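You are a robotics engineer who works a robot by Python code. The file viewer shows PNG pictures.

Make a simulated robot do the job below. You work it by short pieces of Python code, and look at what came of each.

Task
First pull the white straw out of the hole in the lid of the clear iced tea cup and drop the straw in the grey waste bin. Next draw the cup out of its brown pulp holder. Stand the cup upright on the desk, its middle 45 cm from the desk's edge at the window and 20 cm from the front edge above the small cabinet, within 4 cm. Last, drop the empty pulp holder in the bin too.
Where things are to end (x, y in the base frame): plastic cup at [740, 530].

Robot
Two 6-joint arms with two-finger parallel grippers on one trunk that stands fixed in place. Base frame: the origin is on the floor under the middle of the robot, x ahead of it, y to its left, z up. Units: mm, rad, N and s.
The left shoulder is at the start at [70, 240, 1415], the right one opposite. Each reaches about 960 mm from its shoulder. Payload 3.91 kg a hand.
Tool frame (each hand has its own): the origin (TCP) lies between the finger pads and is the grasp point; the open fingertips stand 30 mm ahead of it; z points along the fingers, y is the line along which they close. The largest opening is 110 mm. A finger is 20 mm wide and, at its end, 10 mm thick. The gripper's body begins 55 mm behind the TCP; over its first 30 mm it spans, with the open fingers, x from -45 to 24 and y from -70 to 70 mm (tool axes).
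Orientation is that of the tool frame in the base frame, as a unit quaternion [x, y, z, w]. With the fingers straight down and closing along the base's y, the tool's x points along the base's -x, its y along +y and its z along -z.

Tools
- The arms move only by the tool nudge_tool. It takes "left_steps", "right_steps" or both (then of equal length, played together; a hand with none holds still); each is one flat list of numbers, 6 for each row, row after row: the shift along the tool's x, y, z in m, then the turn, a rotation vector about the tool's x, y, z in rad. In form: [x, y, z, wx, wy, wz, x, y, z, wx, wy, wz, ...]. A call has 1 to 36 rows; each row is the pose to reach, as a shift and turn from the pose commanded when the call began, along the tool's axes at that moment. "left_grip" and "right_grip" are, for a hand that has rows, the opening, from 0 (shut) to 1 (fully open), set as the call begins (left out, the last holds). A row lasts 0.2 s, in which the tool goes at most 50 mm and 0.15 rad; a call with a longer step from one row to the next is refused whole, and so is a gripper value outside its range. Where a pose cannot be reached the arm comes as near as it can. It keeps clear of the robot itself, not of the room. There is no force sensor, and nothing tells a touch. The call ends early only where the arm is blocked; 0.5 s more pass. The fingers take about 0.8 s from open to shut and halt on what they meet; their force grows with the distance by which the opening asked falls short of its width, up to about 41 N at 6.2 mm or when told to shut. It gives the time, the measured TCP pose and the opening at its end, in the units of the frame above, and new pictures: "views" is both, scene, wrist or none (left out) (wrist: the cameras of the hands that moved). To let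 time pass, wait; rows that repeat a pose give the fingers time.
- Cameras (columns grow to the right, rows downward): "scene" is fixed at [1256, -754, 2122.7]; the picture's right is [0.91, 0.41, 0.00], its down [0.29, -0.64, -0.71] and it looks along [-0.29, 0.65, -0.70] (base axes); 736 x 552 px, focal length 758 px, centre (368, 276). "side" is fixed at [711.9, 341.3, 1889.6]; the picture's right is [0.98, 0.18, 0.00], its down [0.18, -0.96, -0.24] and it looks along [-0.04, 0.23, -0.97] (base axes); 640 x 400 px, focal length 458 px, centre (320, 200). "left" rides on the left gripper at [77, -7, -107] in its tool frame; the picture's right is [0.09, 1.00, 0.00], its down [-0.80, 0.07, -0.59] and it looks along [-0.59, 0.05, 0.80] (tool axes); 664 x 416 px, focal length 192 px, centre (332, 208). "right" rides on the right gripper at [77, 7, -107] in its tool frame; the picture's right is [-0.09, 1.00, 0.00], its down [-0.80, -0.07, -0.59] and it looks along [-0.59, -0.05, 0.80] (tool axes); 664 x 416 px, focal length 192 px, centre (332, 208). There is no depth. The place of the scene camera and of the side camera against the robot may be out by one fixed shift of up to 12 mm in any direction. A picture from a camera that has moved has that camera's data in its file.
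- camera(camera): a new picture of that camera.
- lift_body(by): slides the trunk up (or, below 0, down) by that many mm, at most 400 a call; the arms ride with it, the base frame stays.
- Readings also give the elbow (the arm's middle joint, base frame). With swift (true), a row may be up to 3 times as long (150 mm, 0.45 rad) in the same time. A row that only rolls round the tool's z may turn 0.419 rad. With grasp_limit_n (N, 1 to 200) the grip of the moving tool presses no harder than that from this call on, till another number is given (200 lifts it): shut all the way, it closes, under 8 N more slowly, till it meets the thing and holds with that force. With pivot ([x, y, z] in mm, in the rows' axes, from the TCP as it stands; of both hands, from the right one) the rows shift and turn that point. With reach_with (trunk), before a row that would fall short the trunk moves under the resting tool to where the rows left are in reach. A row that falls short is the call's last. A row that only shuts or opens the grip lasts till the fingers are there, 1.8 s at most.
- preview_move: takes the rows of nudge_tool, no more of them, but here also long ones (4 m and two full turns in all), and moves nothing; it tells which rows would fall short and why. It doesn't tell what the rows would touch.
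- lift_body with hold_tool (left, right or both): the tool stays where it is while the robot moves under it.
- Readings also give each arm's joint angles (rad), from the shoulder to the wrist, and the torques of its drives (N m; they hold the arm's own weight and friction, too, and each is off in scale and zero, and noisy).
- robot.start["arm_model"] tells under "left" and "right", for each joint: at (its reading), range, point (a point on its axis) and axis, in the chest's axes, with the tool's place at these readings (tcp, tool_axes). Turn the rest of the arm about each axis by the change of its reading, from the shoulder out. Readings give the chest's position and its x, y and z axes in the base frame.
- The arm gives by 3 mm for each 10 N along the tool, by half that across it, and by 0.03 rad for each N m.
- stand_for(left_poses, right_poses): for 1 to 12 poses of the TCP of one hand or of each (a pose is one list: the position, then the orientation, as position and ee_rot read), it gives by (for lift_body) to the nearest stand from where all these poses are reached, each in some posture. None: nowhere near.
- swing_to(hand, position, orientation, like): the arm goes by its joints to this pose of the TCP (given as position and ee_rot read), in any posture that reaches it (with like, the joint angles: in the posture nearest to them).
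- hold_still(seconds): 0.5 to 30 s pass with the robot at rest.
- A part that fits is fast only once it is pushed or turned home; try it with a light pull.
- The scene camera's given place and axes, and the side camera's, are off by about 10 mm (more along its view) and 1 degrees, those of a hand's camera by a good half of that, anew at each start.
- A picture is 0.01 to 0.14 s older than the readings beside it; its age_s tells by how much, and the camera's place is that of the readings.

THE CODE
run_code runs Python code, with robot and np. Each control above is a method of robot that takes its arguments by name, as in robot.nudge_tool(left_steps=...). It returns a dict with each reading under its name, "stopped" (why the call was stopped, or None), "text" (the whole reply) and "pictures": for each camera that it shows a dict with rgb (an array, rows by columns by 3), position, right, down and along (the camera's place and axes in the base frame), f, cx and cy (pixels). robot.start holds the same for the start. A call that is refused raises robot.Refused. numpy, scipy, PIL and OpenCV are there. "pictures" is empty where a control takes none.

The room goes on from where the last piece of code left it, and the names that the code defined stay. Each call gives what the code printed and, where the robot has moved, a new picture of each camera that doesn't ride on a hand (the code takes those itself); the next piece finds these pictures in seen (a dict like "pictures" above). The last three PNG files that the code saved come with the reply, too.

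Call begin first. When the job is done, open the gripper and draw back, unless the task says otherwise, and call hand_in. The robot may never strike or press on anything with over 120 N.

Request:
begin()

```text
The code runs in /workdir/runs/start0.
t: 0.0
left_position: [284.3, 879.0, 974.3]
left_ee_rot: [0.0, 1.0, 0.0, -0.001]
left_finger_gap: 110.1
left_joint angles: [-0.337, 1.318, 0.0, 0.866, 1.609, -1.154, -0.756]
left_joint torques: [4.97, 22.83, 0.82, 1.37, 0.05, 0.08, 0.26]
left_elbow: [56.0, 636.8, 1311.0]
right_position: [726.4, -238.8, 1102.8]
right_ee_rot: [0.0, 1.0, 0.0, 0.001]
right_finger_gap: 109.8
right_joint angles: [0.84, 0.002, 0.0, 1.178, 0.003, -2.016, 0.0]
right_joint torques: [24.35, -2.35, -1.52, 6.5, 0.02, 0.24, -0.27]
right_elbow: [391.6, -240.7, 1155.5]
trunk travel left (down, up): [-910.0, 30.0]
chest position: [4.0, 3.0, 1414.5]
chest axes: [[1.0, 0.0, -0.0026], [0.0, 1.0, -0.0021], [0.0026, 0.0021, 1.0]]
at 0 s; pictures: scene, side
```

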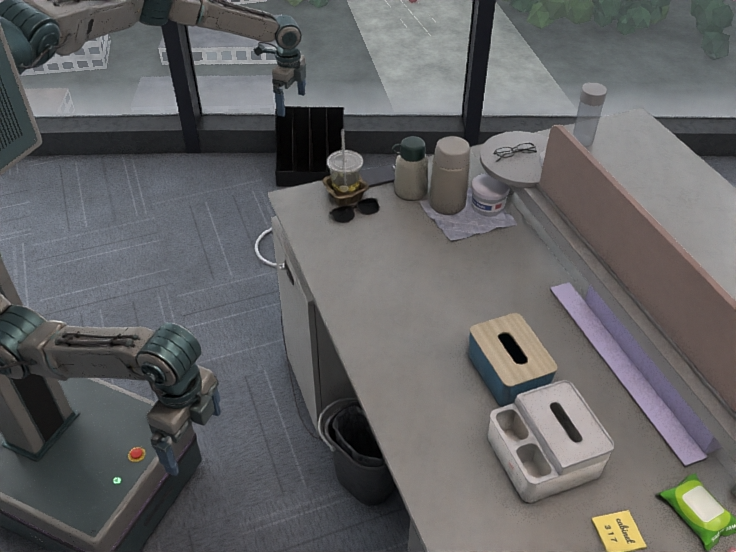

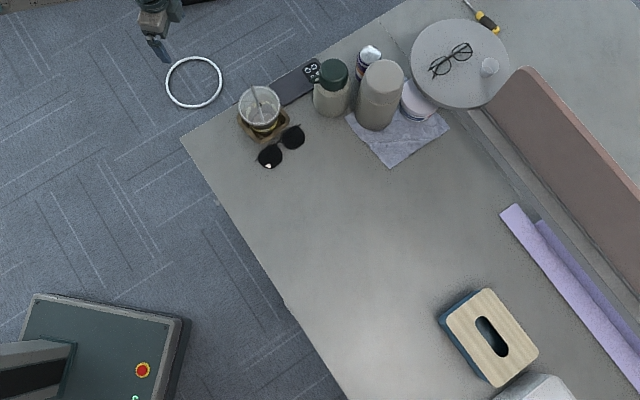

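```python
import numpy as np, json
from PIL import Image
print(robot.start.keys())
for k,v in robot.start.items():
    if k not in('pictures',): print(k, v)
for n,p in robot.start['pictures'].items():
    print(n,{k:v for k,v in p.items() if k!='rgb'})
pl=robot.camera(camera='left'); pr=robot.camera(camera='right')
print(pl['text'])
def up(a,s=2): return Image.fromarray(a).resize((a.shape[1]*s,a.shape[0]*s),Image.LANCZOS)
up(robot.start['pictures']['scene']['rgb']).save('scene.png')
up(robot.start['pictures']['side']['rgb']).save('side.png')
Image.fromarray(np.vstack([pl['pictures']['left']['rgb'],pr['pictures']['right']['rgb']])).save('w.png')
```

```text
dict_keys(['stopped', 'text', 't', 'left_position', 'left_ee_rot', 'left_finger_gap', 'left_joint angles', 'left_joint torques', 'left_elbow', 'right_position', 'right_ee_rot', 'right_finger_gap', 'right_joint angles', 'right_joint torques', 'right_elbow', 'trunk travel left (down, up)', 'chest position', 'chest axes', 'pictures', 'arm_model'])
stopped None
text t: 0.0
left_position: [284.3, 879.0, 974.3]
left_ee_rot: [0.0, 1.0, 0.0, -0.001]
left_finger_gap: 110.1
left_joint angles: [-0.337, 1.318, 0.0, 0.866, 1.609, -1.154, -0.756]
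left_joint torques: [4.97, 22.83, 0.82, 1.37, 0.05, 0.08, 0.26]
left_elbow: [56.0, 636.8, 1311.0]
right_position: [726.4, -238.8, 1102.8]
right_ee_rot: [0.0, 1.0, 0.0, 0.001]
right_finger_gap: 109.8
right_joint angles: [0.84, 0.002, 0.0, 1.178, 0.003, -2.016, 0.0]
right_joint torques: [24.35, -2.35, -1.52, 6.5, 0.02, 0.24, -0.27]
right_elbow: [391.6, -240.7, 1155.5]
trunk travel left (down, up): [-910.0, 30.0]
chest position: [4.0, 3.0, 1414.5]
chest axes: [[1.0, 0.0, -0.0026], [0.0, 1.0, -0.0021], [0.0026, 0.0021, 1.0]]
t 0.0
left_position [284.3, 879.0, 974.3]
left_ee_rot [0.0, 1.0, 0.0, -0.001]
left_finger_gap 110.1
left_joint angles [-0.337, 1.318, 0.0, 0.866, 1.609, -1.154, -0.756]
left_joint torques [4.97, 22.83, 0.82, 1.37, 0.05, 0.08, 0.26]
left_elbow [56.0, 636.8, 1311.0]
right_position [726.4, -238.8, 1102.8]
right_ee_rot [0.0, 1.0, 0.0, 0.001]
right_finger_gap 109.8
right_joint angles [0.84, 0.002, 0.0, 1.178, 0.003, -2.016, 0.0]
right_joint torques [24.35, -2.35, -1.52, 6.5, 0.02, 0.24, -0.27]
right_elbow [391.6, -240.7, 1155.5]
trunk travel left (down, up) [-910.0, 30.0]
chest position [4.0, 3.0, 1414.5]
chest axes [[1.0, 0.0, -0.0026], [0.0, 1.0, -0.0021], [0.0026, 0.0021, 1.0]]
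arm_model {'left': {'at': [-0.33598, 1.3186, 0.0, 0.86603, 1.60884, -1.15419, -0.75608], 'range': [[-1.15192, 2.96706], [-0.40143, 2.56563], [0.0, 0.0], [0.03491, 2.51327], [-2.86234, 2.86234], [-2.00713, 2.00713], [-3.00197, 3.00197]], 'point': [[66.3, 162.8, 1.2], [66.3, 237.0, 1.4], [56.2, 356.2, -27.4], [51.7, 634.3, -101.0], [115.0, 721.4, -146.5], [278.3, 875.2, -244.6], [278.5, 875.3, -299.6]], 'axis': [[0.0, -1.0, -0.0021], [0.9449, 0.0007, -0.3272], [0.0, 0.0, 0.0], [-0.3169, -0.2477, -0.9156], [-0.6669, -0.6282, 0.4007], [0.686, -0.7276, 0.001], [-0.0038, -0.0021, 1.0]], 'slides': [False, False, False, False, False, False, False], 'tcp': [279.0, 875.6, -434.6], 'tool_axes': [[-1.0, 0.0, -0.0038], [0.0, 1.0, 0.0021], [0.0038, 0.0021, -1.0]]}, 'right': {'at': [0.84003, 0.00244, 0.0, 1.17862, 0.00297, -2.01516, -0.00052], 'range': [[-1.15192, 2.96706], [-0.40143, 2.56563], [0.0, 0.0], [0.03491, 2.51327], [-2.86234, 2.86234], [-2.00713, 2.00713], [-3.00197, 3.00197]], 'point': [[66.3, -168.8, 0.5], [66.3, -243.0, 0.4], [158.1, -243.1, -81.5], [385.6, -243.4, -257.5], [498.0, -243.7, -225.4], [718.4, -244.1, -118.8], [718.7, -243.9, -173.8]], 'axis': [[0.0, -1.0, -0.0021], [-0.6654, 0.0016, -0.7464], [0.0, 0.0, 0.0], [-0.0018, -1.0, -0.0004], [0.9002, -0.0019, 0.4355], [-0.0006, -1.0, -0.0031], [0.0062, 0.0031, -1.0]], 'slides': [False, False, False, False, False, False, False], 'tcp': [719.6, -243.5, -308.8], 'tool_axes': [[-1.0, 0.0001, -0.0062], [0.0001, 1.0, 0.0031], [0.0062, 0.0031, -1.0]]}}
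scene {'position': array([1256. , -754. , 2122.7]), 'right': array([0.9127, 0.4087, 0.    ]), 'down': array([ 0.2881, -0.6434, -0.7093]), 'along': array([-0.2899,  0.6473, -0.7049]), 'f': 758.3, 'cx': 368.0, 'cy': 276.0, 'age_s': 0.087}
right {'position': array([ 648.4, -233.4, 1209.7]), 'right': array([ 8.840e-02,  9.961e-01, -2.000e-04]), 'down': array([ 0.8006, -0.0709,  0.5949]), 'along': array([ 0.5926, -0.0527, -0.8038]), 'f': 191.9, 'cx': 332.0, 'cy': 208.0, 'age_s': 0.029}
left {'position': array([ 207.2,  872.9, 1080.6]), 'right': array([-0.0882,  0.9961, -0.0025]), 'down': array([0.8012, 0.0724, 0.594 ]), 'along': array([ 0.5919,  0.0504, -0.8045]), 'f': 191.9, 'cx': 332.0, 'cy': 208.0, 'age_s': 0.036}
side {'position': array([ 711.9,  341.3, 1889.6]), 'right': array([0.9835, 0.1808, 0.    ]), 'down': array([ 0.1756, -0.9551, -0.2385]), 'along': array([-0.0431,  0.2346, -0.9711]), 'f': 457.6, 'cx': 320.0, 'cy': 200.0, 'age_s': 0.051}
taken
at 0 s; pictures: scene.png, side.png, w.png
```

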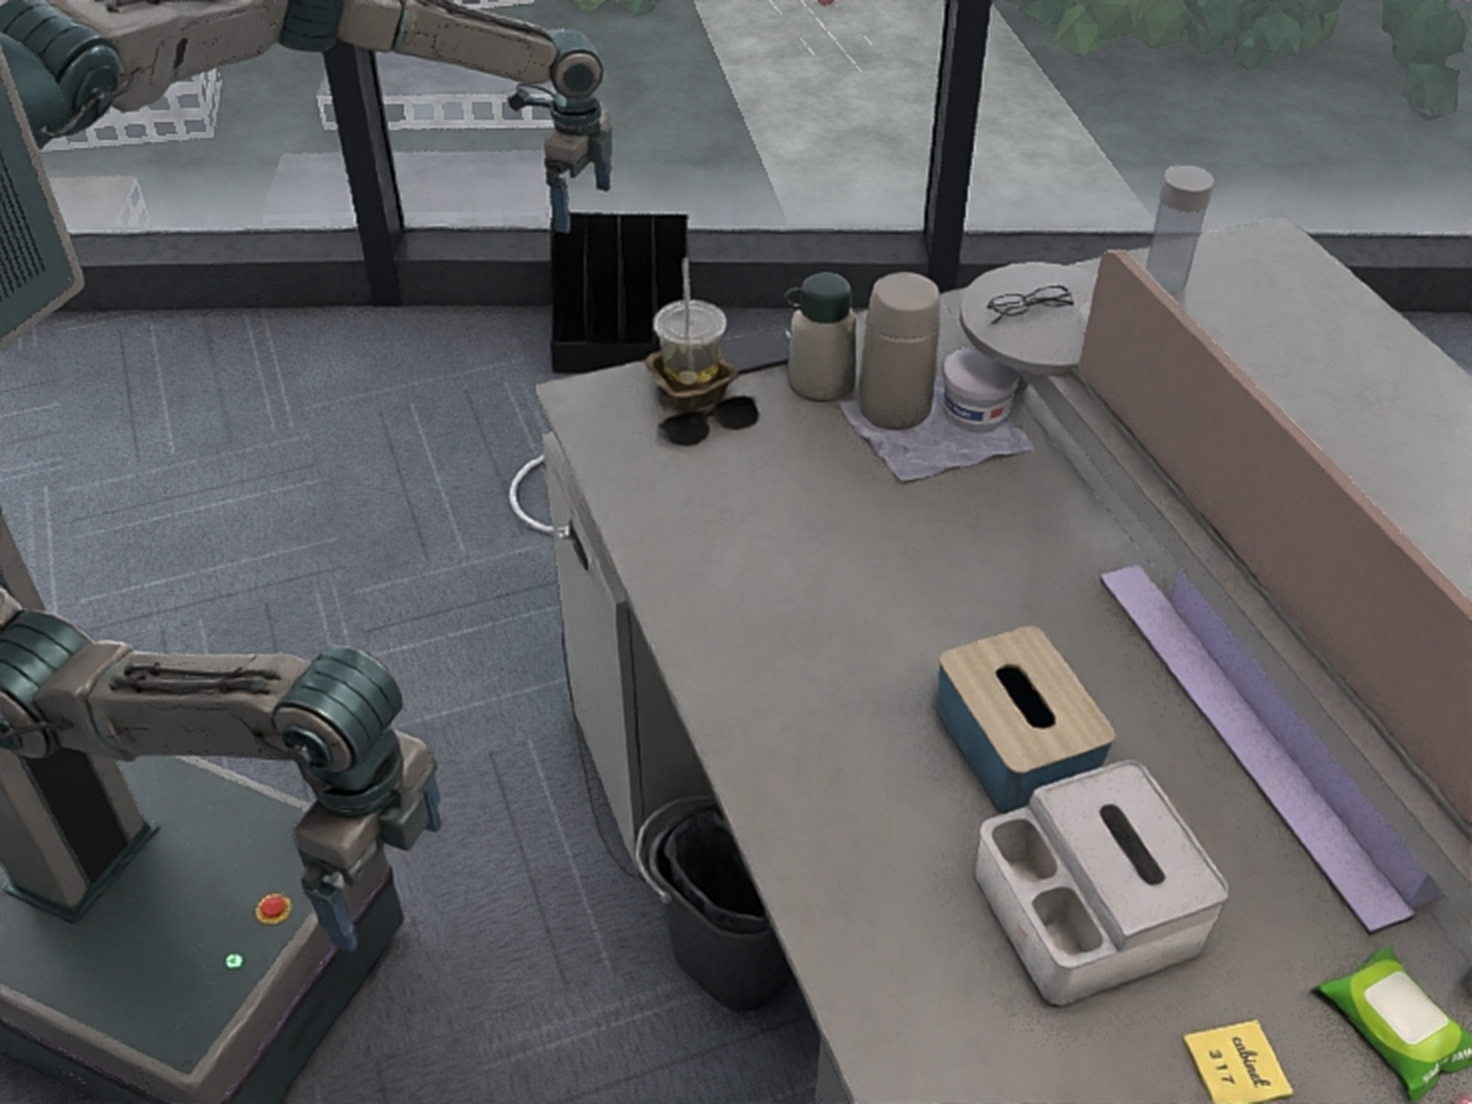

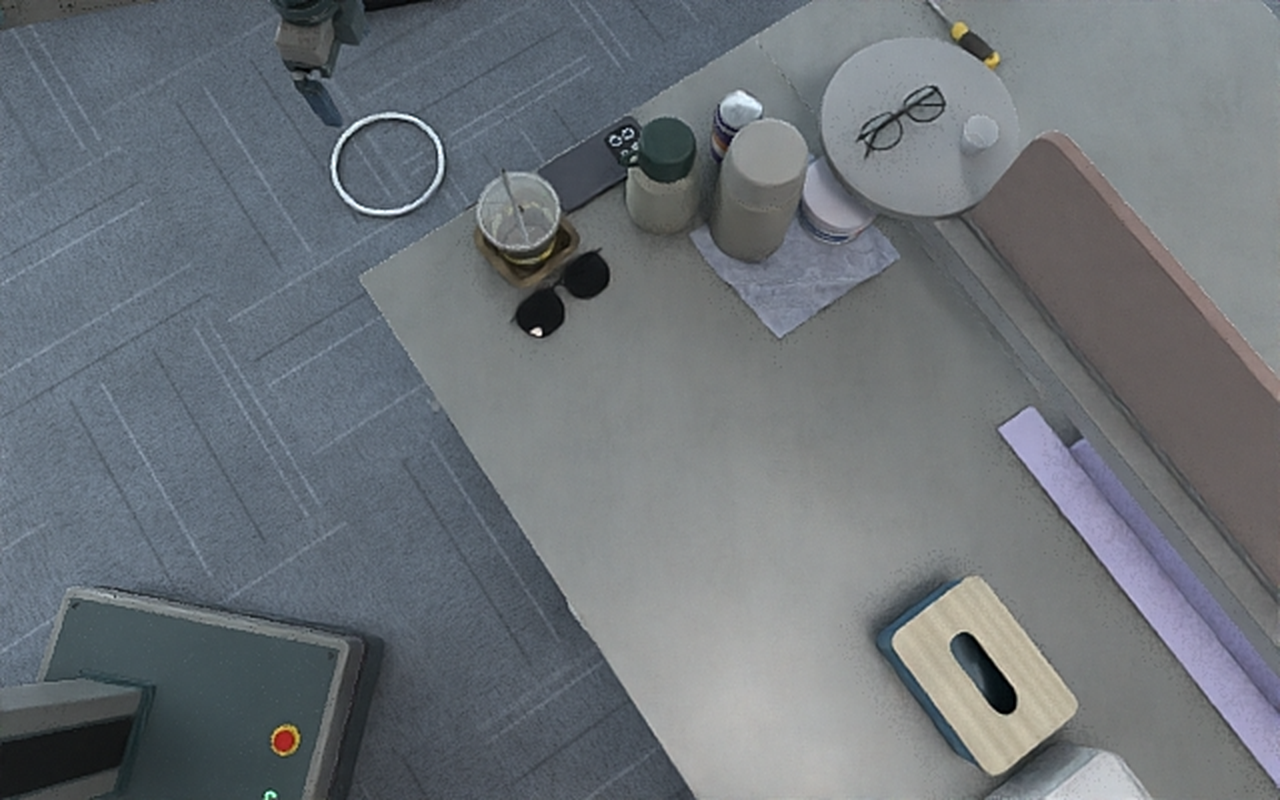

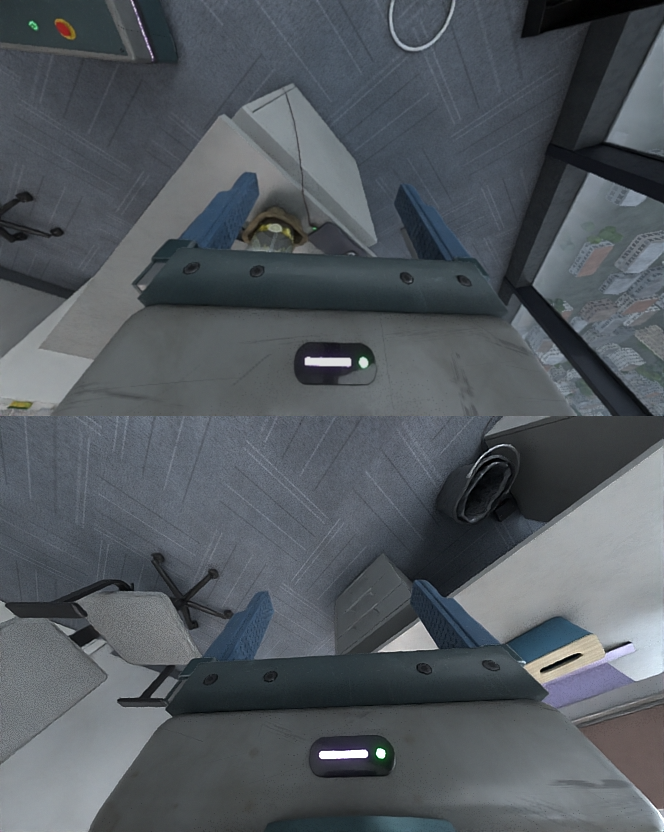

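```python
from scipy.spatial.transform import Rotation as Rot
def ray(p,u,v):
    d=p['along']+p['right']*(u-p['cx'])/p['f']+p['down']*(v-p['cy'])/p['f']
    return np.array(p['position'],float), d/np.linalg.norm(d)
def tri(*obs):
    A=np.zeros((3,3));b=np.zeros(3);rs=[]
    for p,u,v in obs:
        o,d=ray(p,u,v);M=np.eye(3)-np.outer(d,d);A+=M;b+=M@o;rs.append((o,M))
    x=np.linalg.solve(A,b)
    return x.round(1),[round(float(np.linalg.norm(M@(x-o))),1) for o,M in rs]
def atz(p,u,v,z):
    o,d=ray(p,u,v);return (o+d*(z-o[2])/d[2]).round(1)
def proj(p,X):
    d=np.array(X,float)-p['position'];z=d@p['along']
    return np.array([p['cx']+p['f']*(d@p['right'])/z,p['cy']+p['f']*(d@p['down'])/z])
def crop(p,x0,y0,x1,y1,s=6):
    return Image.fromarray(p['rgb'][y0:y1,x0:x1]).resize(((x1-x0)*s,(y1-y0)*s),Image.BICUBIC)
S0=robot.start['pictures']['scene'];D0=robot.start['pictures']['side']
L0=pl['pictures']['left'];R0=pr['pictures']['right']
for n,a,b in [('corner',(537,386),(360,276)),('strawtop',(686,259),(503,170)),('lid',(690,322),(518,211)),('napkin',(903,481),(780,336)),('purple',(1101,576),(999,428)),('glassL',(685,428),(540,312)),('glassR',(737,412),(586,275)),('estop',(273,908),(285,740)),('greencap',(826,290),(667,142))]:
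    print(n,tri((S0,a[0]/2,a[1]/2),(D0,b[0]/2,b[1]/2)))
crop(S0,290,110,420,240,7).save('a.png');crop(D0,210,60,340,190,7).save('b.png');crop(S0,290,380,420,520,6).save('c.png')
```

```text
corner (array([262.4, 727.7, 722.1]), [8.0, 8.0])
strawtop (array([477. , 803.6, 954.1]), [6.5, 6.5])
lid (array([480.4, 803.8, 850.1]), [6.5, 6.5])
napkin (array([831.2, 744.4, 726.8]), [4.0, 4.0])
purple (array([1126.2,  669.7,  733.7]), [3.3, 3.3])
glassL (array([512.3, 717.4, 733.5]), [5.1, 5.1])
glassR (array([563. , 781.7, 730.9]), [6.2, 6.2])
estop (array([161.1,  48.3, 236.4]), [9.9, 9.9])
greencap (array([644.3, 911.6, 881.2]), [4.0, 4.0])
at 0 s; pictures: a.png, b.png, c.png
```

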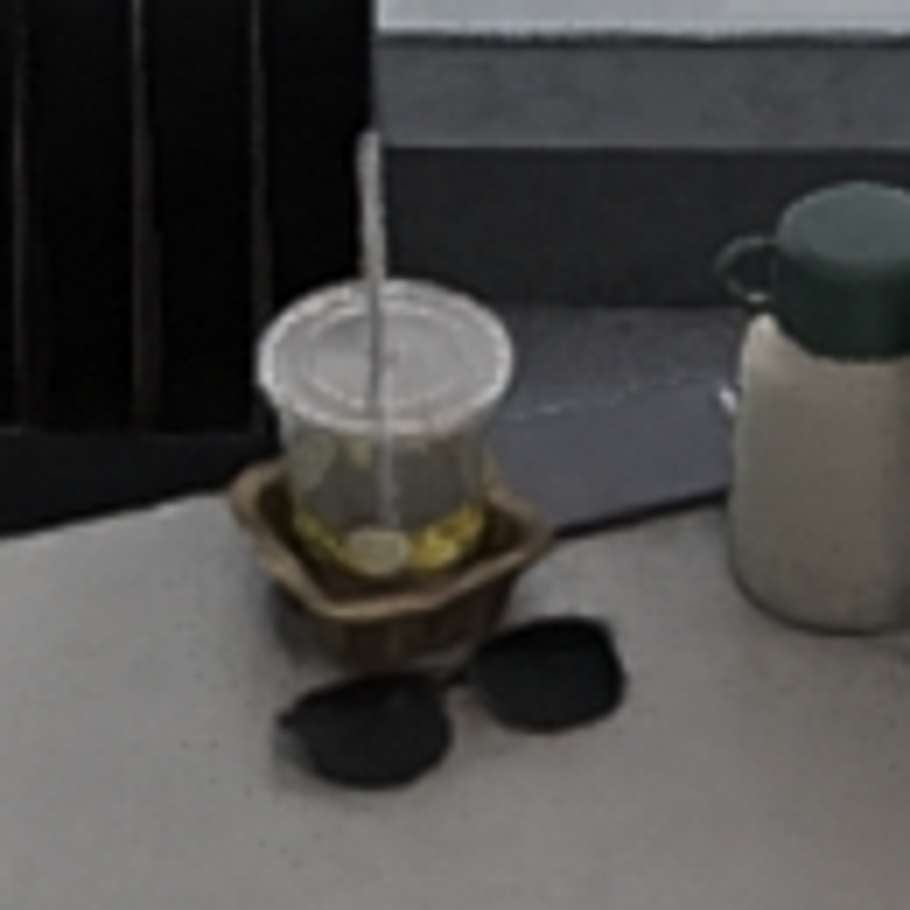

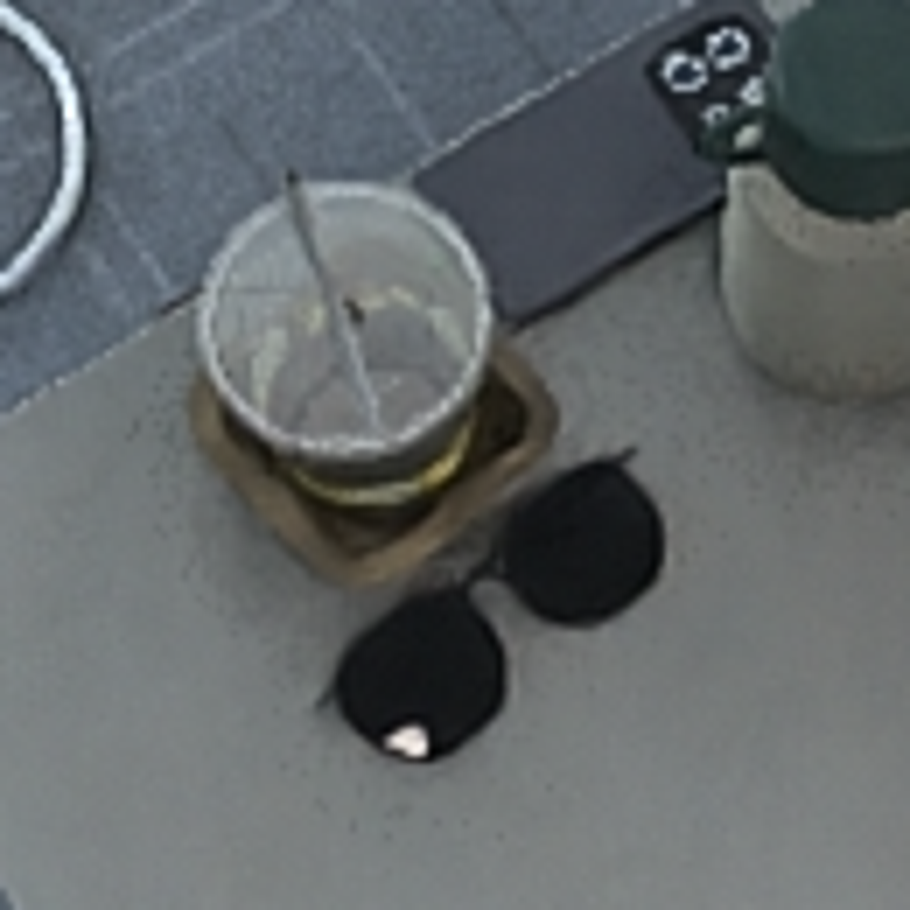

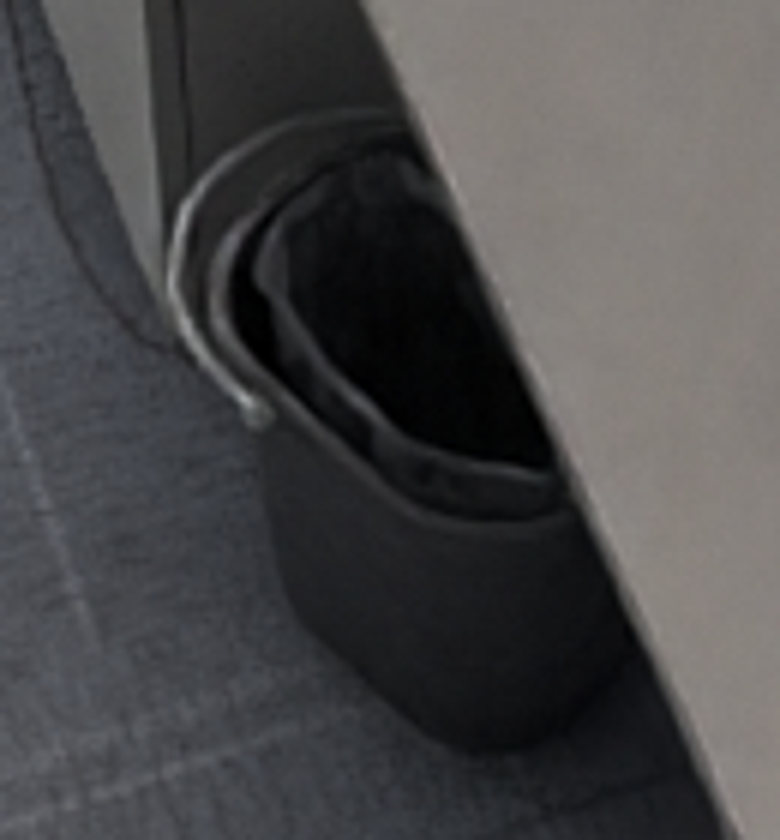

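```python
crop(R0,420,0,560,130,7).save('a.png')
for z in (722,730):
  print('z',z)
  for uv in [(537,386),(700,765),(850,1100)]:
    print('scene front',atz(S0,uv[0]/2,uv[1]/2,z))
  for uv in [(360,276),(580,620),(693,798),(640,108),(810,2)]:
    print('side',atz(D0,uv[0]/2,uv[1]/2,z))
for z in (250,300,350):
  print('z',z)
  for uv in [(215,290),(390,140),(430,520),(570,510)]:
    print(atz(S0,290+uv[0]/6,380+uv[1]/6,z))
print('foot',atz(S0,290+480/6,380+750/6,0),atz(S0,290+300/6,380+610/6,0))
```

```text
z 722
scene front [270.8 728.9 722. ]
scene front [784.  198.8 722. ]
scene front [1085.2 -104.7  722. ]
side [254.5 725.2 722. ]
side [637.7 333.5 722. ]
side [809.9 156.3 722. ]
side [ 582.6 1044.9  722. ]
side [ 797.  1261.4  722. ]
z 730
scene front [276.4 720.5 730. ]
scene front [786.7 193.3 730. ]
scene front [1086.2 -108.4  730. ]
side [257.6 722.6 730. ]
side [638.2 333.6 730. ]
side [809.2 157.6 730. ]
side [ 583.5 1040.1  730. ]
side [ 796.4 1255.1  730. ]
z 250
[631.1 340.6 250. ]
[671.5 455.6 250. ]
[778.8 268.2 250. ]
[836.2 299.7 250. ]
z 300
[647.8 311.4 300. ]
[687.1 423.3 300. ]
[791.5 240.9 300. ]
[847.4 271.6 300. ]
z 350
[664.4 282.2 350. ]
[702.7 391.  350. ]
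[804.3 213.6 350. ]
[858.6 243.4 350. ]
foot [793.  294.7   0. ] [675.3 328.8   0. ]
at 0 s; pictures: a.png
```

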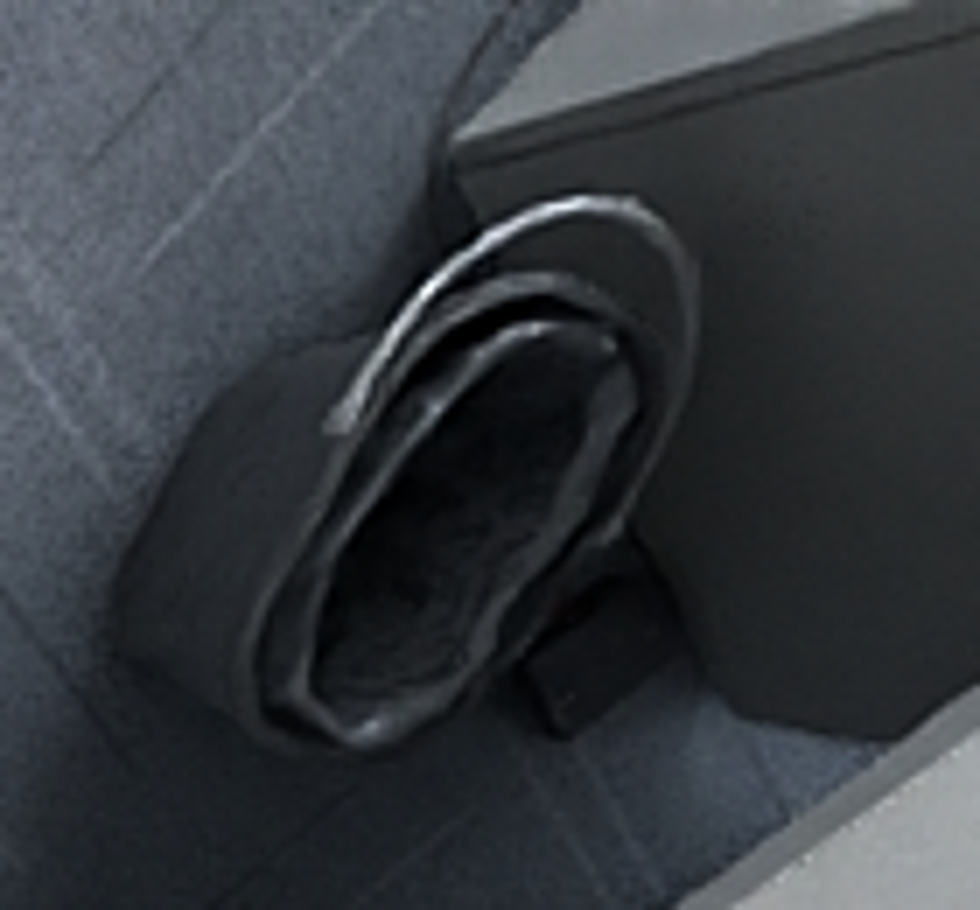

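```python
print(tri((S0,290+260/6,380+412/6),(R0,420+337/7,422/7)))
print('cab foot',tri((S0,290+170/6,380+340/6),(R0,420+450/7,150/7)),atz(R0,420+450/7,150/7,0))
for z in (260,300):
  print('z',z)
  for uv in [(350,440),(420,320),(520,272),(620,310),(655,400),(600,535),(500,650),(380,755),(260,735),(245,640),(300,540)]:
    print('outer',atz(R0,420+uv[0]/7,uv[1]/7,z))
  for uv in [(430,410),(520,335),(605,345),(590,440),(540,540),(470,670),(370,720),(315,690),(330,560)]:
    print('inner',atz(R0,420+uv[0]/7,uv[1]/7,z))
for uv in [(110,620),(240,375)]: print(atz(R0,420+uv[0]/7,uv[1]/7,0))
for uv in [(668,910),(980,690),(740,910),(980,735)]: print(atz(R0,420+uv[0]/7,uv[1]/7,725))
```

```text
(array([678.2, 299.5, 245.1]), [7.6, 7.6])
cab foot (array([551.9, 435. ,  43.7]), [10.4, 10.4]) [547.2 472.6   0. ]
z 260
outer [686.8 309.8 260. ]
outer [636.6 330.1 260. ]
outer [621.  375.9 260. ]
outer [641.8 435.9 260. ]
outer [683.4 472.7 260. ]
outer [745.3 470.  260. ]
outer [800.3 435.3 260. ]
outer [853.2 382.6 260. ]
outer [834.9 303.4 260. ]
outer [781.2 279.1 260. ]
outer [732.4 296.5 260. ]
inner [676.9 349.8 260. ]
inner [647.9 386.5 260. ]
inner [656.3 434.4 260. ]
inner [698.7 444.6 260. ]
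inner [744.8 436.2 260. ]
inner [809.7 421.2 260. ]
inner [832.3 369.5 260. ]
inner [812.3 329.9 260. ]
inner [744.  317.1 260. ]
z 300
outer [685.1 287.  300. ]
outer [637.1 306.3 300. ]
outer [622.2 350.2 300. ]
outer [642.1 407.7 300. ]
outer [681.9 443.  300. ]
outer [741.3 440.4 300. ]
outer [793.9 407.1 300. ]
outer [844.6 356.7 300. ]
outer [827.  280.8 300. ]
outer [775.6 257.5 300. ]
outer [728.8 274.2 300. ]
inner [675.7 325.2 300. ]
inner [647.9 360.4 300. ]
inner [656.  406.3 300. ]
inner [696.6 416.1 300. ]
inner [740.7 408.  300. ]
inner [802.9 393.6 300. ]
inner [824.6 344.1 300. ]
inner [805.4 306.2 300. ]
inner [740. 294. 300.]
[794.8 312.4   0. ]
[652.8 369.4   0. ]
[811.4 196.8 725. ]
[750.6 263.1 725. ]
[813.6 221.6 725. ]
[764.  270.9 725. ]
at 0 s; pictures: none, as the robot has not moved
```

```python
from scipy.optimize import least_squares
AM=robot.start['arm_model']
ST={k:v for k,v in robot.start.items()}
def upd(r):
    for k,v in r.items():
        if k not in('pictures','text'): ST[k]=v
    return r
def pose(h): return np.array(ST[h+'_position'],float),Rot.from_quat(ST[h+'_ee_rot']).as_matrix()
def ori(head,pitch,roll=0):
    # heading deg, pitch below horizontal deg; tool x up (camera on top)
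    h,p=np.radians([head,pitch])
    z=np.array([np.cos(h)*np.cos(p),np.sin(h)*np.cos(p),-np.sin(p)])
    y=np.array([np.sin(h),-np.cos(h),0.])
    x=np.cross(y,z)
    return np.column_stack([x,y,z])@Rot.from_euler('z',roll,degrees=True).as_matrix()
def fk(h,q,chest=None):
    m=AM[h];R=np.eye(3);t=np.zeros(3);pts=[]
    for i in range(7):
        p=np.array(m['point'][i]);a=np.array(m['axis'][i]);pts.append(R@p+t)
        if np.linalg.norm(a)<.5: continue
        Ri=Rot.from_rotvec(a/np.linalg.norm(a)*(q[i]-m['at'][i])).as_matrix()
        t=R@(p-Ri@p)+t;R=R@Ri
    c=np.array(ST['chest position'] if chest is None else chest);C=np.array(ST['chest axes']).T
    return C@(R@np.array(m['tcp'])+t)+c, C@R@np.array(m['tool_axes']).T, np.array([C@p+c for p in pts])
IDX=[0,1,3,4,5,6]
def ik(h,P,R,q0=None,cz=None):
    q0=np.array(ST[h+'_joint angles'] if q0 is None else q0,float)
    ch=np.array(ST['chest position'],float)
    if cz is not None: ch[2]=cz
    rg=np.array(AM[h]['range'])[IDX]
    def f(x):
        q=np.zeros(7);q[IDX]=x;p,r,_=fk(h,q,ch)
        return np.r_[(p-P),300*Rot.from_matrix(r@R.T).as_rotvec()]
    s=least_squares(f,np.clip(q0[IDX],rg[:,0]+1e-3,rg[:,1]-1e-3),bounds=(rg[:,0],rg[:,1]))
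    q=np.zeros(7);q[IDX]=s.x
    return q,float(np.linalg.norm(s.fun)),fk(h,q,ch)[2]
def allik(h,P,R,cz=None,n=25):
    rg=np.array(AM[h]['range']);out=[];rs=np.random.RandomState(0)
    for i in range(n):
        q,e,pts=ik(h,np.array(P,float),R,rs.uniform(rg[:,0],rg[:,1]),cz)
        if e<2 and not any(np.abs(q-o).max()<.05 for o,_ in out): out.append((q,pts))
    for q,pts in out: print('  q',q.round(2),'elbow',pts[3].round(),'wrist',pts[5].round())
    if not out: print('  none')
    return out
def mkrows(h,wps,step=30,astep=0.1,ease=True):
    p0,R0_=pose(h);rows=[];pa,Ra=p0,R0_
    for P,R in wps:
        P=np.array(P,float);R=Ra if R is None else R
        rv=Rot.from_matrix(Ra.T@R).as_rotvec()
        n=max(1,int(np.ceil(max(np.linalg.norm(P-pa)/step,np.linalg.norm(rv)/astep))))
        for i in range(1,n+1):
            s=i/n;p=pa+(P-pa)*s;r=Ra@Rot.from_rotvec(rv*s).as_matrix()
            rows.append(np.r_[R0_.T@(p-p0)/1000,Rot.from_matrix(R0_.T@r).as_rotvec()])
        pa,Ra=P,R
    return np.array(rows)
def show(h):
    p,R=pose(h);z=R[:,2]
    print(h,'t',ST['t'],'pos',p,'head %.1f pitch %.1f'%(np.degrees(np.arctan2(z[1],z[0])),-np.degrees(np.arcsin(z[2]))),'y_z %.3f'%R[2,1],'gap',ST[h+'_finger_gap'],'q',ST[h+'_joint angles'],'elbow',ST[h+'_elbow'],'cz',ST['chest position'][2],'stopped',ST['stopped'])
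def move(h,wps,step=30,astep=0.1,**kw):
    rows=mkrows(h,wps,step,astep)
    assert len(rows)<=36,len(rows)
    r=upd(robot.nudge_tool(**{h+'_steps':[float(x) for x in rows.ravel()]},**kw));show(h)
    if r['stopped']: print(r['text'])
    return r
def prev(h,wps,step=45,astep=0.14):
    rows=mkrows(h,wps,step,astep)
    print(robot.preview_move(**{h+'_steps':[float(x) for x in rows.ravel()]})['text'])
def grip(h,g,n=1,**kw):
    r=upd(robot.nudge_tool(**{h+'_steps':[0.]*6*n,h+'_grip':g},**kw));show(h);return r
def cam(c): return robot.camera(camera=c)['pictures'][c]
print(fk('left',ST['left_joint angles'])[:2],pose('left'))
print(ori(0,90))
for nm,P,R,cz in [('straw',(480,804,920),ori(45,0),1250),('straw up',(480,804,1080),ori(45,0),1250),('cup',(480,804,810),ori(45,0),1200),('cup dest',(740,530,810),ori(30,0),1200),('bin',(737,372,460),ori(30,0),900),('bin',(737,372,400),ori(30,30),900)]:
    print(nm);allik('left',P,R,cz)
```

```text
(array([281.3330708 , 877.49498916, 976.75986084]), array([[-1.00001045e+00, -3.65075478e-04,  4.11173421e-04],
       [-3.78735895e-04,  1.00000420e+00, -5.32670565e-04],
       [-4.10974618e-04, -5.32820882e-04, -1.00001478e+00]])) (array([284.3, 879. , 974.3]), array([[-0.999998,  0.      , -0.002   ],
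       [ 0.      ,  1.      ,  0.      ],
       [ 0.002   ,  0.      , -0.999998]]))
[[ 1.000000e+00  0.000000e+00  6.123234e-17]
 [ 0.000000e+00 -1.000000e+00  0.000000e+00]
 [ 6.123234e-17  0.000000e+00 -1.000000e+00]]
straw
  q [-0.36  1.11  0.    1.43 -0.9  -0.75 -0.94] elbow [  25.  607. 1073.] wrist [346. 670. 920.]
  q [-0.36  1.11  0.    1.43  2.24  0.76  2.2 ] elbow [  25.  607. 1073.] wrist [346. 670. 920.]
straw up
  none
cup
  q [-0.24  0.94  0.    1.28 -1.14 -0.65 -0.87] elbow [ 33. 570. 960.] wrist [346. 670. 810.]
  q [-0.24  0.94  0.    1.28  2.    0.65  2.27] elbow [ 33. 570. 960.] wrist [346. 670. 810.]
cup dest
  q [ 0.35  0.35  0.    1.15 -1.36 -0.39 -1.45] elbow [221. 379. 845.] wrist [575. 435. 810.]
  q [0.35 0.35 0.   1.15 1.79 0.39 1.69] elbow [221. 379. 845.] wrist [575. 435. 810.]
bin
  q [ 0.32  0.06  0.    1.15 -1.7  -0.51 -1.35] elbow [217. 266. 518.] wrist [572. 277. 460.]
  q [0.32 0.06 0.   1.15 1.44 0.51 1.79] elbow [217. 266. 518.] wrist [572. 277. 460.]
bin
  q [0.37 0.09 0.   1.17 2.51 0.68 0.85] elbow [236. 276. 527.] wrist [594. 290. 495.]
  q [ 0.37  0.09  0.    1.17 -0.63 -0.68 -2.29] elbow [236. 276. 527.] wrist [594. 290. 495.]
at 0 s; pictures: none, as the robot has not moved
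```

```python
CUP=np.array([480,804.]);
def hv(h): return np.array([np.cos(np.radians(h)),np.sin(np.radians(h)),0])
P1=np.r_[CUP,990]-170*hv(45);R1=ori(45,15)
sol=allik('left',P1,R1)
for z in (920,1080): allik('left',np.r_[CUP,z],ori(45,0))
q0=np.array(ST['left_joint angles']);q1=[s[0] for s in sol if s[0][5]<0][0]
for s in np.linspace(0,1,11):
    p,R,pts=fk('left',q0+(q1-q0)*s);print(p.round(),R[:,2].round(2),'cam',(p+R@[77,-7,-107]).round())
```

```text
q [-0.77  1.1   0.    1.79 -0.75 -0.98 -0.96] elbow [ -44.  605. 1267.] wrist [ 230.  554. 1039.]
  q [-0.77  1.1   0.    1.79  2.39  0.98  2.19] elbow [ -44.  605. 1267.] wrist [ 230.  554. 1039.]
  q [-0.03  0.72  0.    0.9  -1.73 -0.58 -0.48] elbow [  81.  511. 1107.] wrist [346. 670. 920.]
  q [-0.03  0.72  0.    0.9   1.42  0.58  2.66] elbow [  81.  511. 1107.] wrist [346. 670. 920.]
  q [-0.35  1.09  0.    1.42 -0.92 -0.75 -0.94] elbow [  25.  604. 1232.] wrist [ 346.  670. 1080.]
  q [-0.35  1.09  0.    1.42  2.23  0.75  2.2 ] elbow [  25.  604. 1232.] wrist [ 346.  670. 1080.]
[281. 877. 977.] [ 0. -0. -1.] cam [ 204.  871. 1084.]
[263. 875. 957.] [-0.13  0.13 -0.98] cam [ 201.  868. 1073.]
[251. 874. 944.] [-0.21  0.28 -0.94] cam [ 203.  864. 1066.]
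[247. 872. 936.] [-0.24  0.44 -0.87] cam [ 210.  857. 1062.]
[252. 867. 934.] [-0.2   0.58 -0.79] cam [ 222.  845. 1060.]
[264. 856. 935.] [-0.11  0.7  -0.7 ] cam [ 238.  826. 1060.]
[281. 839. 939.] [ 0.02  0.79 -0.62] cam [ 254.  800. 1062.]
[302. 813. 946.] [ 0.18  0.83 -0.53] cam [ 270.  767. 1066.]
[323. 778. 957.] [ 0.35  0.83 -0.44] cam [ 284.  727. 1072.]
[344. 734. 972.] [ 0.52  0.78 -0.35] cam [ 293.  680. 1081.]
[360. 684. 990.] [ 0.68  0.68 -0.26] cam [ 296.  630. 1092.]
at 0 s; pictures: none, as the robot has not moved
```

```python
def jpath(h,q1,n=10):
    q0=np.array(ST[h+'_joint angles']);return [fk(h,q0+(q1-q0)*s)[:2] for s in np.linspace(0,1,n+1)[1:]]
def orth(R): return Rot.from_matrix(R).as_matrix()
wps=[(p,orth(R)) for p,R in jpath('left',q1,12)];wps[-1]=(P1,R1)
prev('left',wps)
r=move('left',wps,step=40,astep=0.14,views='wrist')
L1=r['pictures']['left'];up(L1['rgb']).save('a.png')
```

```text
every row is in reach
left t 6.4 pos [358.2 683.8 987.9] head 44.9 pitch 15.1 y_z -0.000 gap 110.1 q [-0.785, 1.112, 0.0, 1.798, -0.749, -0.998, -0.941] elbow [-44.1, 607.0, 1271.4] cz 1413.3 stopped None
at 6 s; pictures: scene, side, a.png
```

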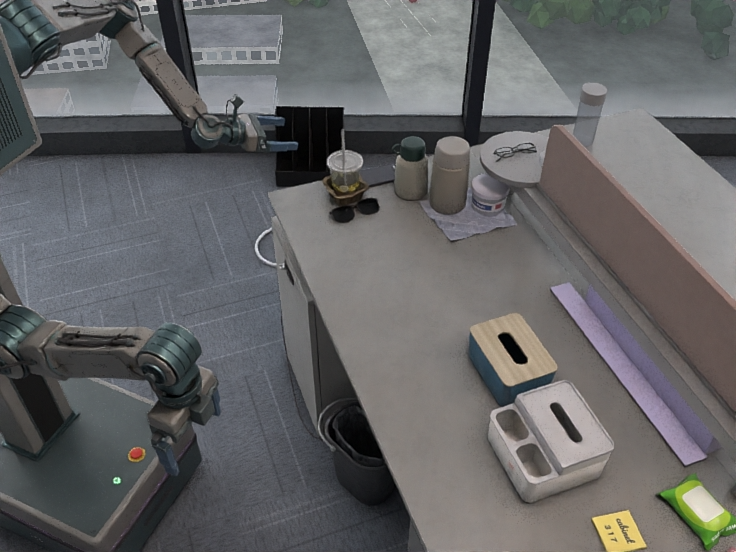

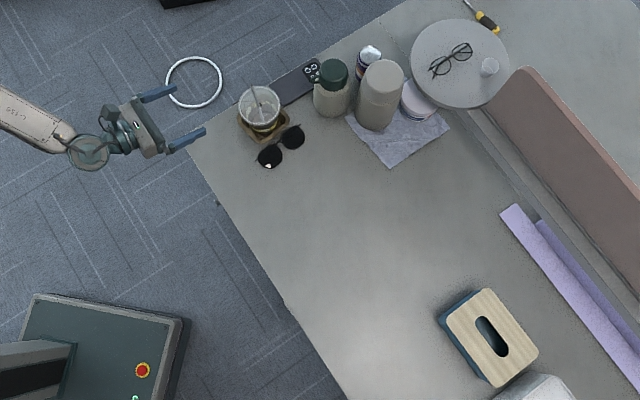

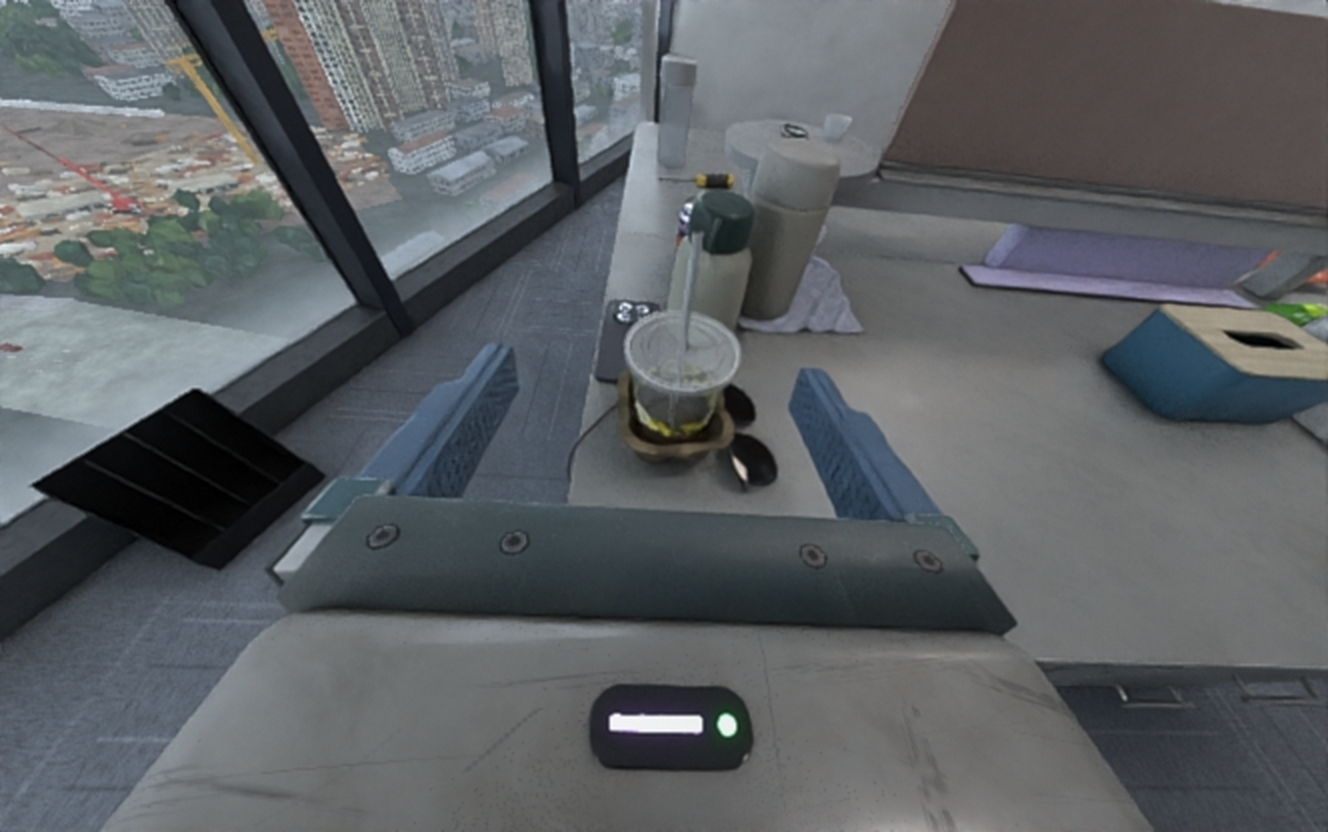

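```python
r=move('left',[(np.r_[CUP,925]-90*hv(45),ori(45,0))],views='wrist')
L2=r['pictures']['left']
r=move('left',[(np.r_[CUP,925]-130*hv(45),ori(45,0)),(np.r_[CUP,850]-130*hv(45),ori(45,0))],views='wrist')
L3=r['pictures']['left']
crop(L1,280,100,420,250,6).save('a.png');crop(L2,270,90,430,260,6).save('b.png');crop(L3,270,20,430,240,5).save('c.png')
```

```text
left t 7.9 pos [417.1 739.2 928.8] head 45.1 pitch -0.1 y_z 0.004 gap 110.1 q [-0.337, 0.752, 0.0, 1.283, -1.412, -0.759, -0.717] elbow [-7.0, 521.0, 1127.5] cz 1413.3 stopped None
left t 9.5 pos [386.  714.5 848.8] head 45.3 pitch -0.3 y_z -0.004 gap 110.1 q [-0.272, 0.599, 0.0, 1.068, -1.738, -0.784, -0.49] elbow [-3.4, 468.2, 1084.5] cz 1415.4 stopped None
at 10 s; pictures: scene, side, a.png, b.png, c.png
```

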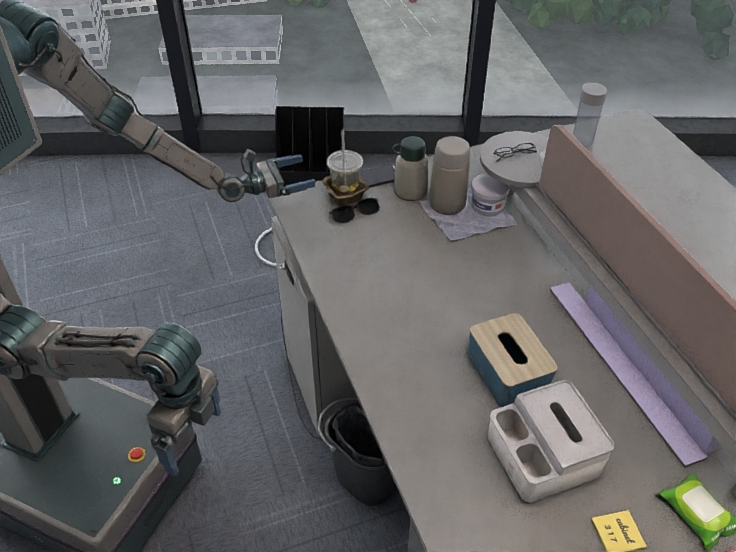

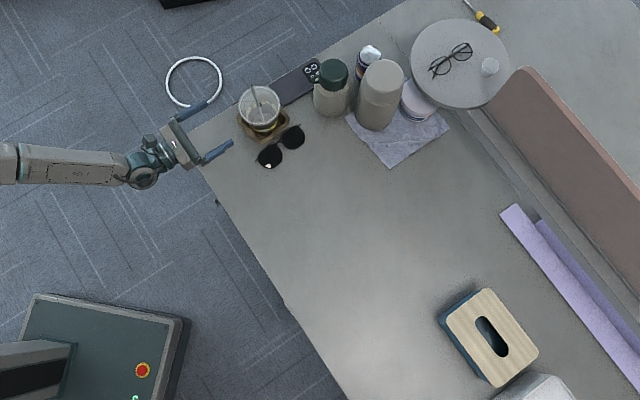

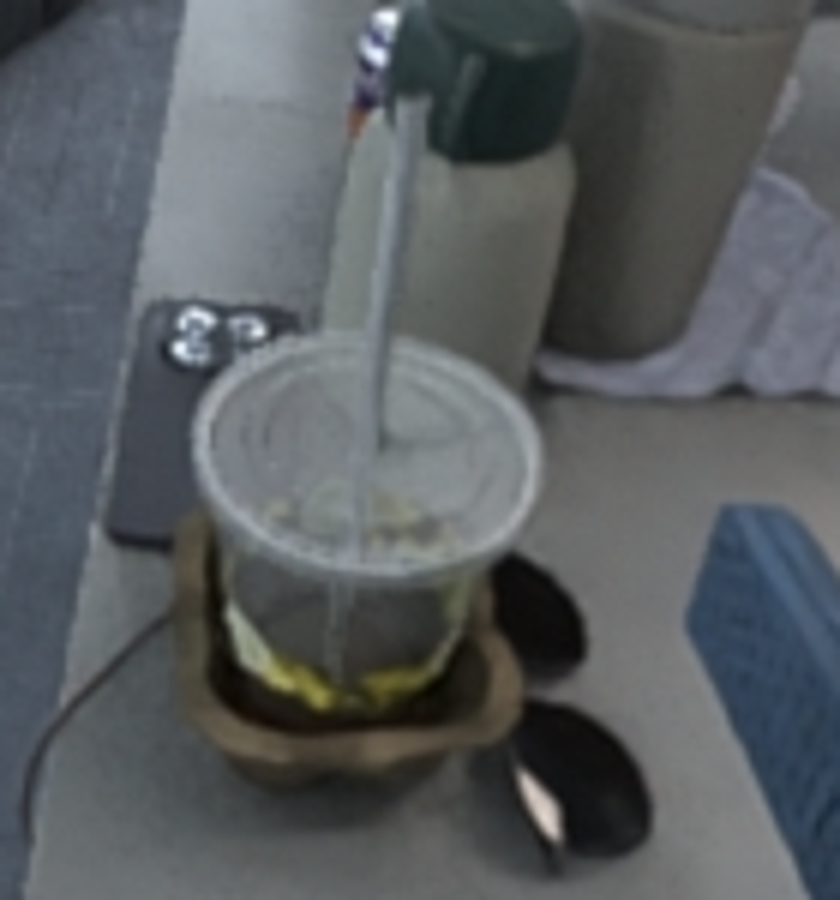

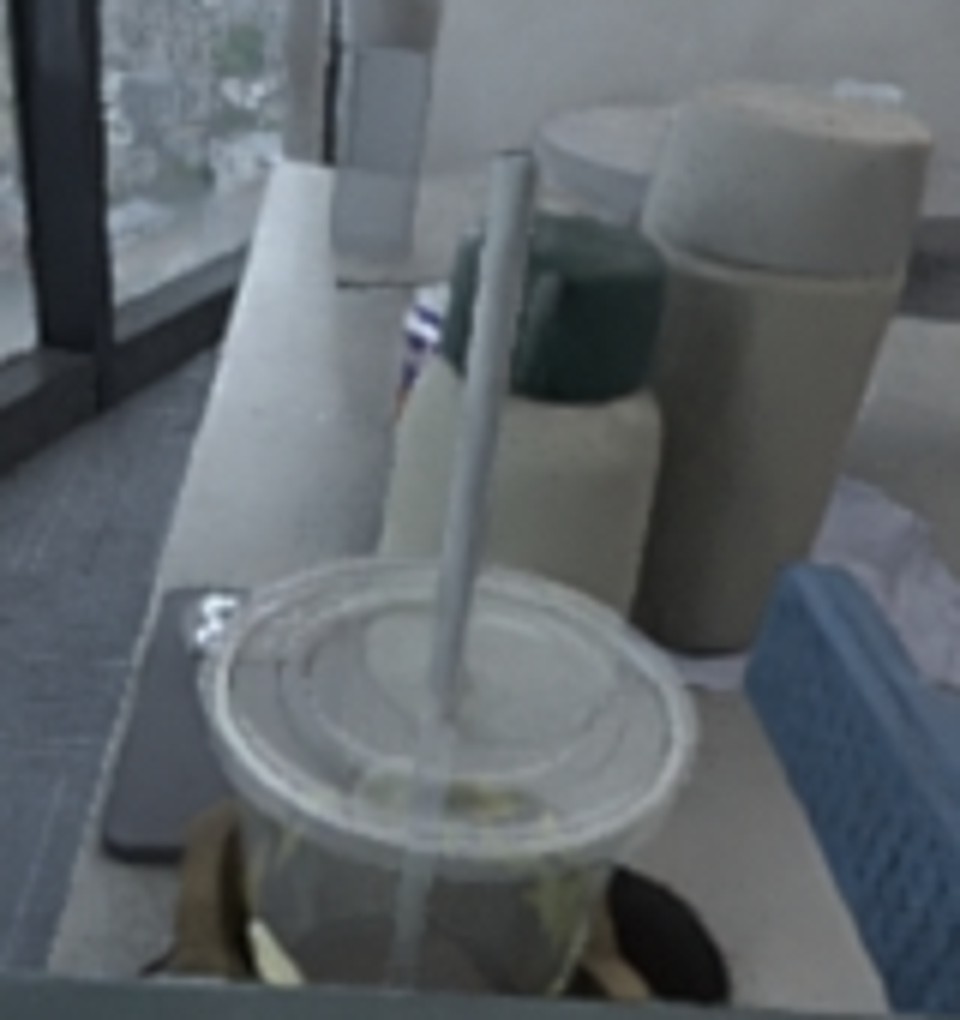

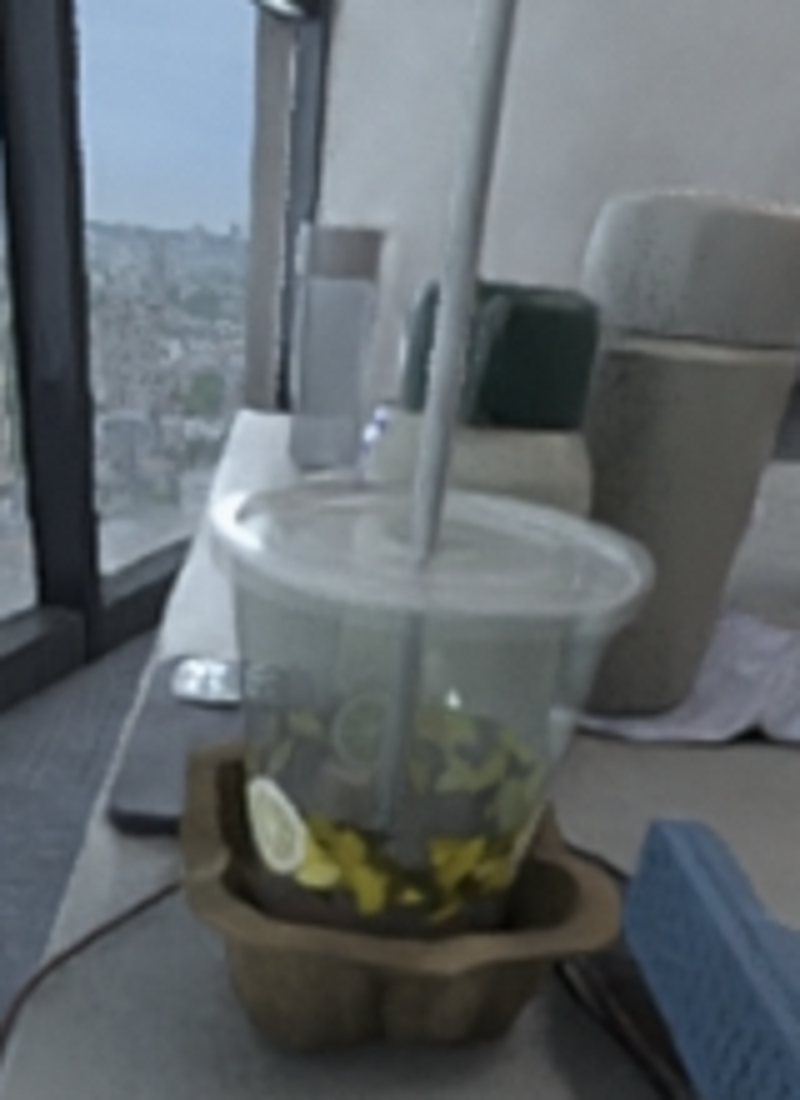

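```python
def o1(u,v): return (L1,280+u/6-.5,100+v/6-.5)
def o2(u,v): return (L2,270+u/6-.5,90+v/6-.5)
def o3(u,v): return (L3,270+u/5-.5,20+v/5-.5)
def oS(u,v): return (S0,290+u/7-.5,110+v/7-.5)
def oD(u,v): return (D0,210+u/7-.5,60+v/7-.5)
print('top',tri(o1(414,98),o2(514,155)),tri(o1(414,98),o2(514,155),oS(370,132),oD(292,175)))
print('hole',tri(o1(373,447),o2(443,705),o3(424,555)),tri(o1(373,447),o2(443,705),o3(424,555),oS(378,362),oD(343,310)))
print('phone corner',tri(o1(110,540),o2(105,850),o3(112,825)))
print('napkin')
print('holder near right',tri(o1(515,725),o3(612,935)),'near left',tri(o1(190,730),o3(195,915)),'far left',tri(o1(185,520),o2(195,815),o3(192,752)))
for z in (845,850,855):
    a=atz(*o2(200,690),z);b=atz(*o2(697,735),z);c=atz(*o2(440,860),z);d=atz(*o2(440,560),z)
    print(z,a,b,np.linalg.norm(a-b),(a+b)/2,c,d,np.linalg.norm(c-d),(c+d)/2)
    a=atz(*o1(193,440),z);b=atz(*o1(545,475),z);c=atz(*o1(360,582),z);d=atz(*o1(370,335),z)
    print(z,a,b,np.linalg.norm(a-b),(a+b)/2,c,d,np.linalg.norm(c-d),(c+d)/2)
up(L3['rgb']).save('a.png')
```

```text
top (array([493. , 791.5, 970.2]), [0.6, 0.6]) (array([484.6, 787.7, 973.5]), [2.0, 3.2, 6.1, 9.6])
hole (array([493.1, 788.2, 868. ]), [2.2, 2.8, 0.8]) (array([487.7, 786.9, 870.8]), [4.3, 3.3, 1.9, 7.2, 12.7])
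phone corner (array([478.8, 900.2, 750.1]), [1.4, 1.2, 0.4])
napkin
holder near right (array([506.4, 722.3, 790.8]), [0.1, 0.1]) near left (array([422. , 784.4, 798.9]), [0.0, 0.0]) far left (array([479.5, 855.4, 795.9]), [0.8, 1.3, 0.6])
845 [473.5 844.4 845. ] [555.3 758.3 845. ] 118.7621572724241 [514.4  801.35 845.  ] [475.3 768.9 845. ] [567.7 853.5 845. ] 125.27936781449694 [521.5 811.2 845. ]
845 [473.6 844.6 845. ] [550.8 762.5 845. ] 112.6953858860246 [512.2  803.55 845.  ] [472.2 768.1 845. ] [557.6 848.2 845. ] 117.08616485306882 [514.9  808.15 845.  ]
850 [469.2 838.9 850. ] [548.5 755.5 850. ] 115.08279628163368 [508.85 797.2  850.  ] [470.9 765.7 850. ] [560.5 847.7 850. ] 121.4584702686478 [515.7 806.7 850. ]
850 [470.  840.2 850. ] [545.6 759.9 850. ] 110.28803198896975 [507.8  800.05 850.  ] [468.6 765.4 850. ] [552.3 843.8 850. ] 114.68325945838819 [510.45 804.6  850.  ]
855 [464.9 833.4 855. ] [541.6 752.7 855. ] 111.33454091161465 [503.25 793.05 855.  ] [466.6 762.6 855. ] [553.2 841.9 855. ] 117.4225276512135 [509.9  802.25 855.  ]
855 [466.4 835.9 855. ] [540.4 757.2 855. ] 108.02633938072691 [503.4  796.55 855.  ] [465.  762.6 855. ] [546.9 839.4 855. ] 112.27577655042066 [505.95 801.   855.  ]
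at 10 s; pictures: a.png
```

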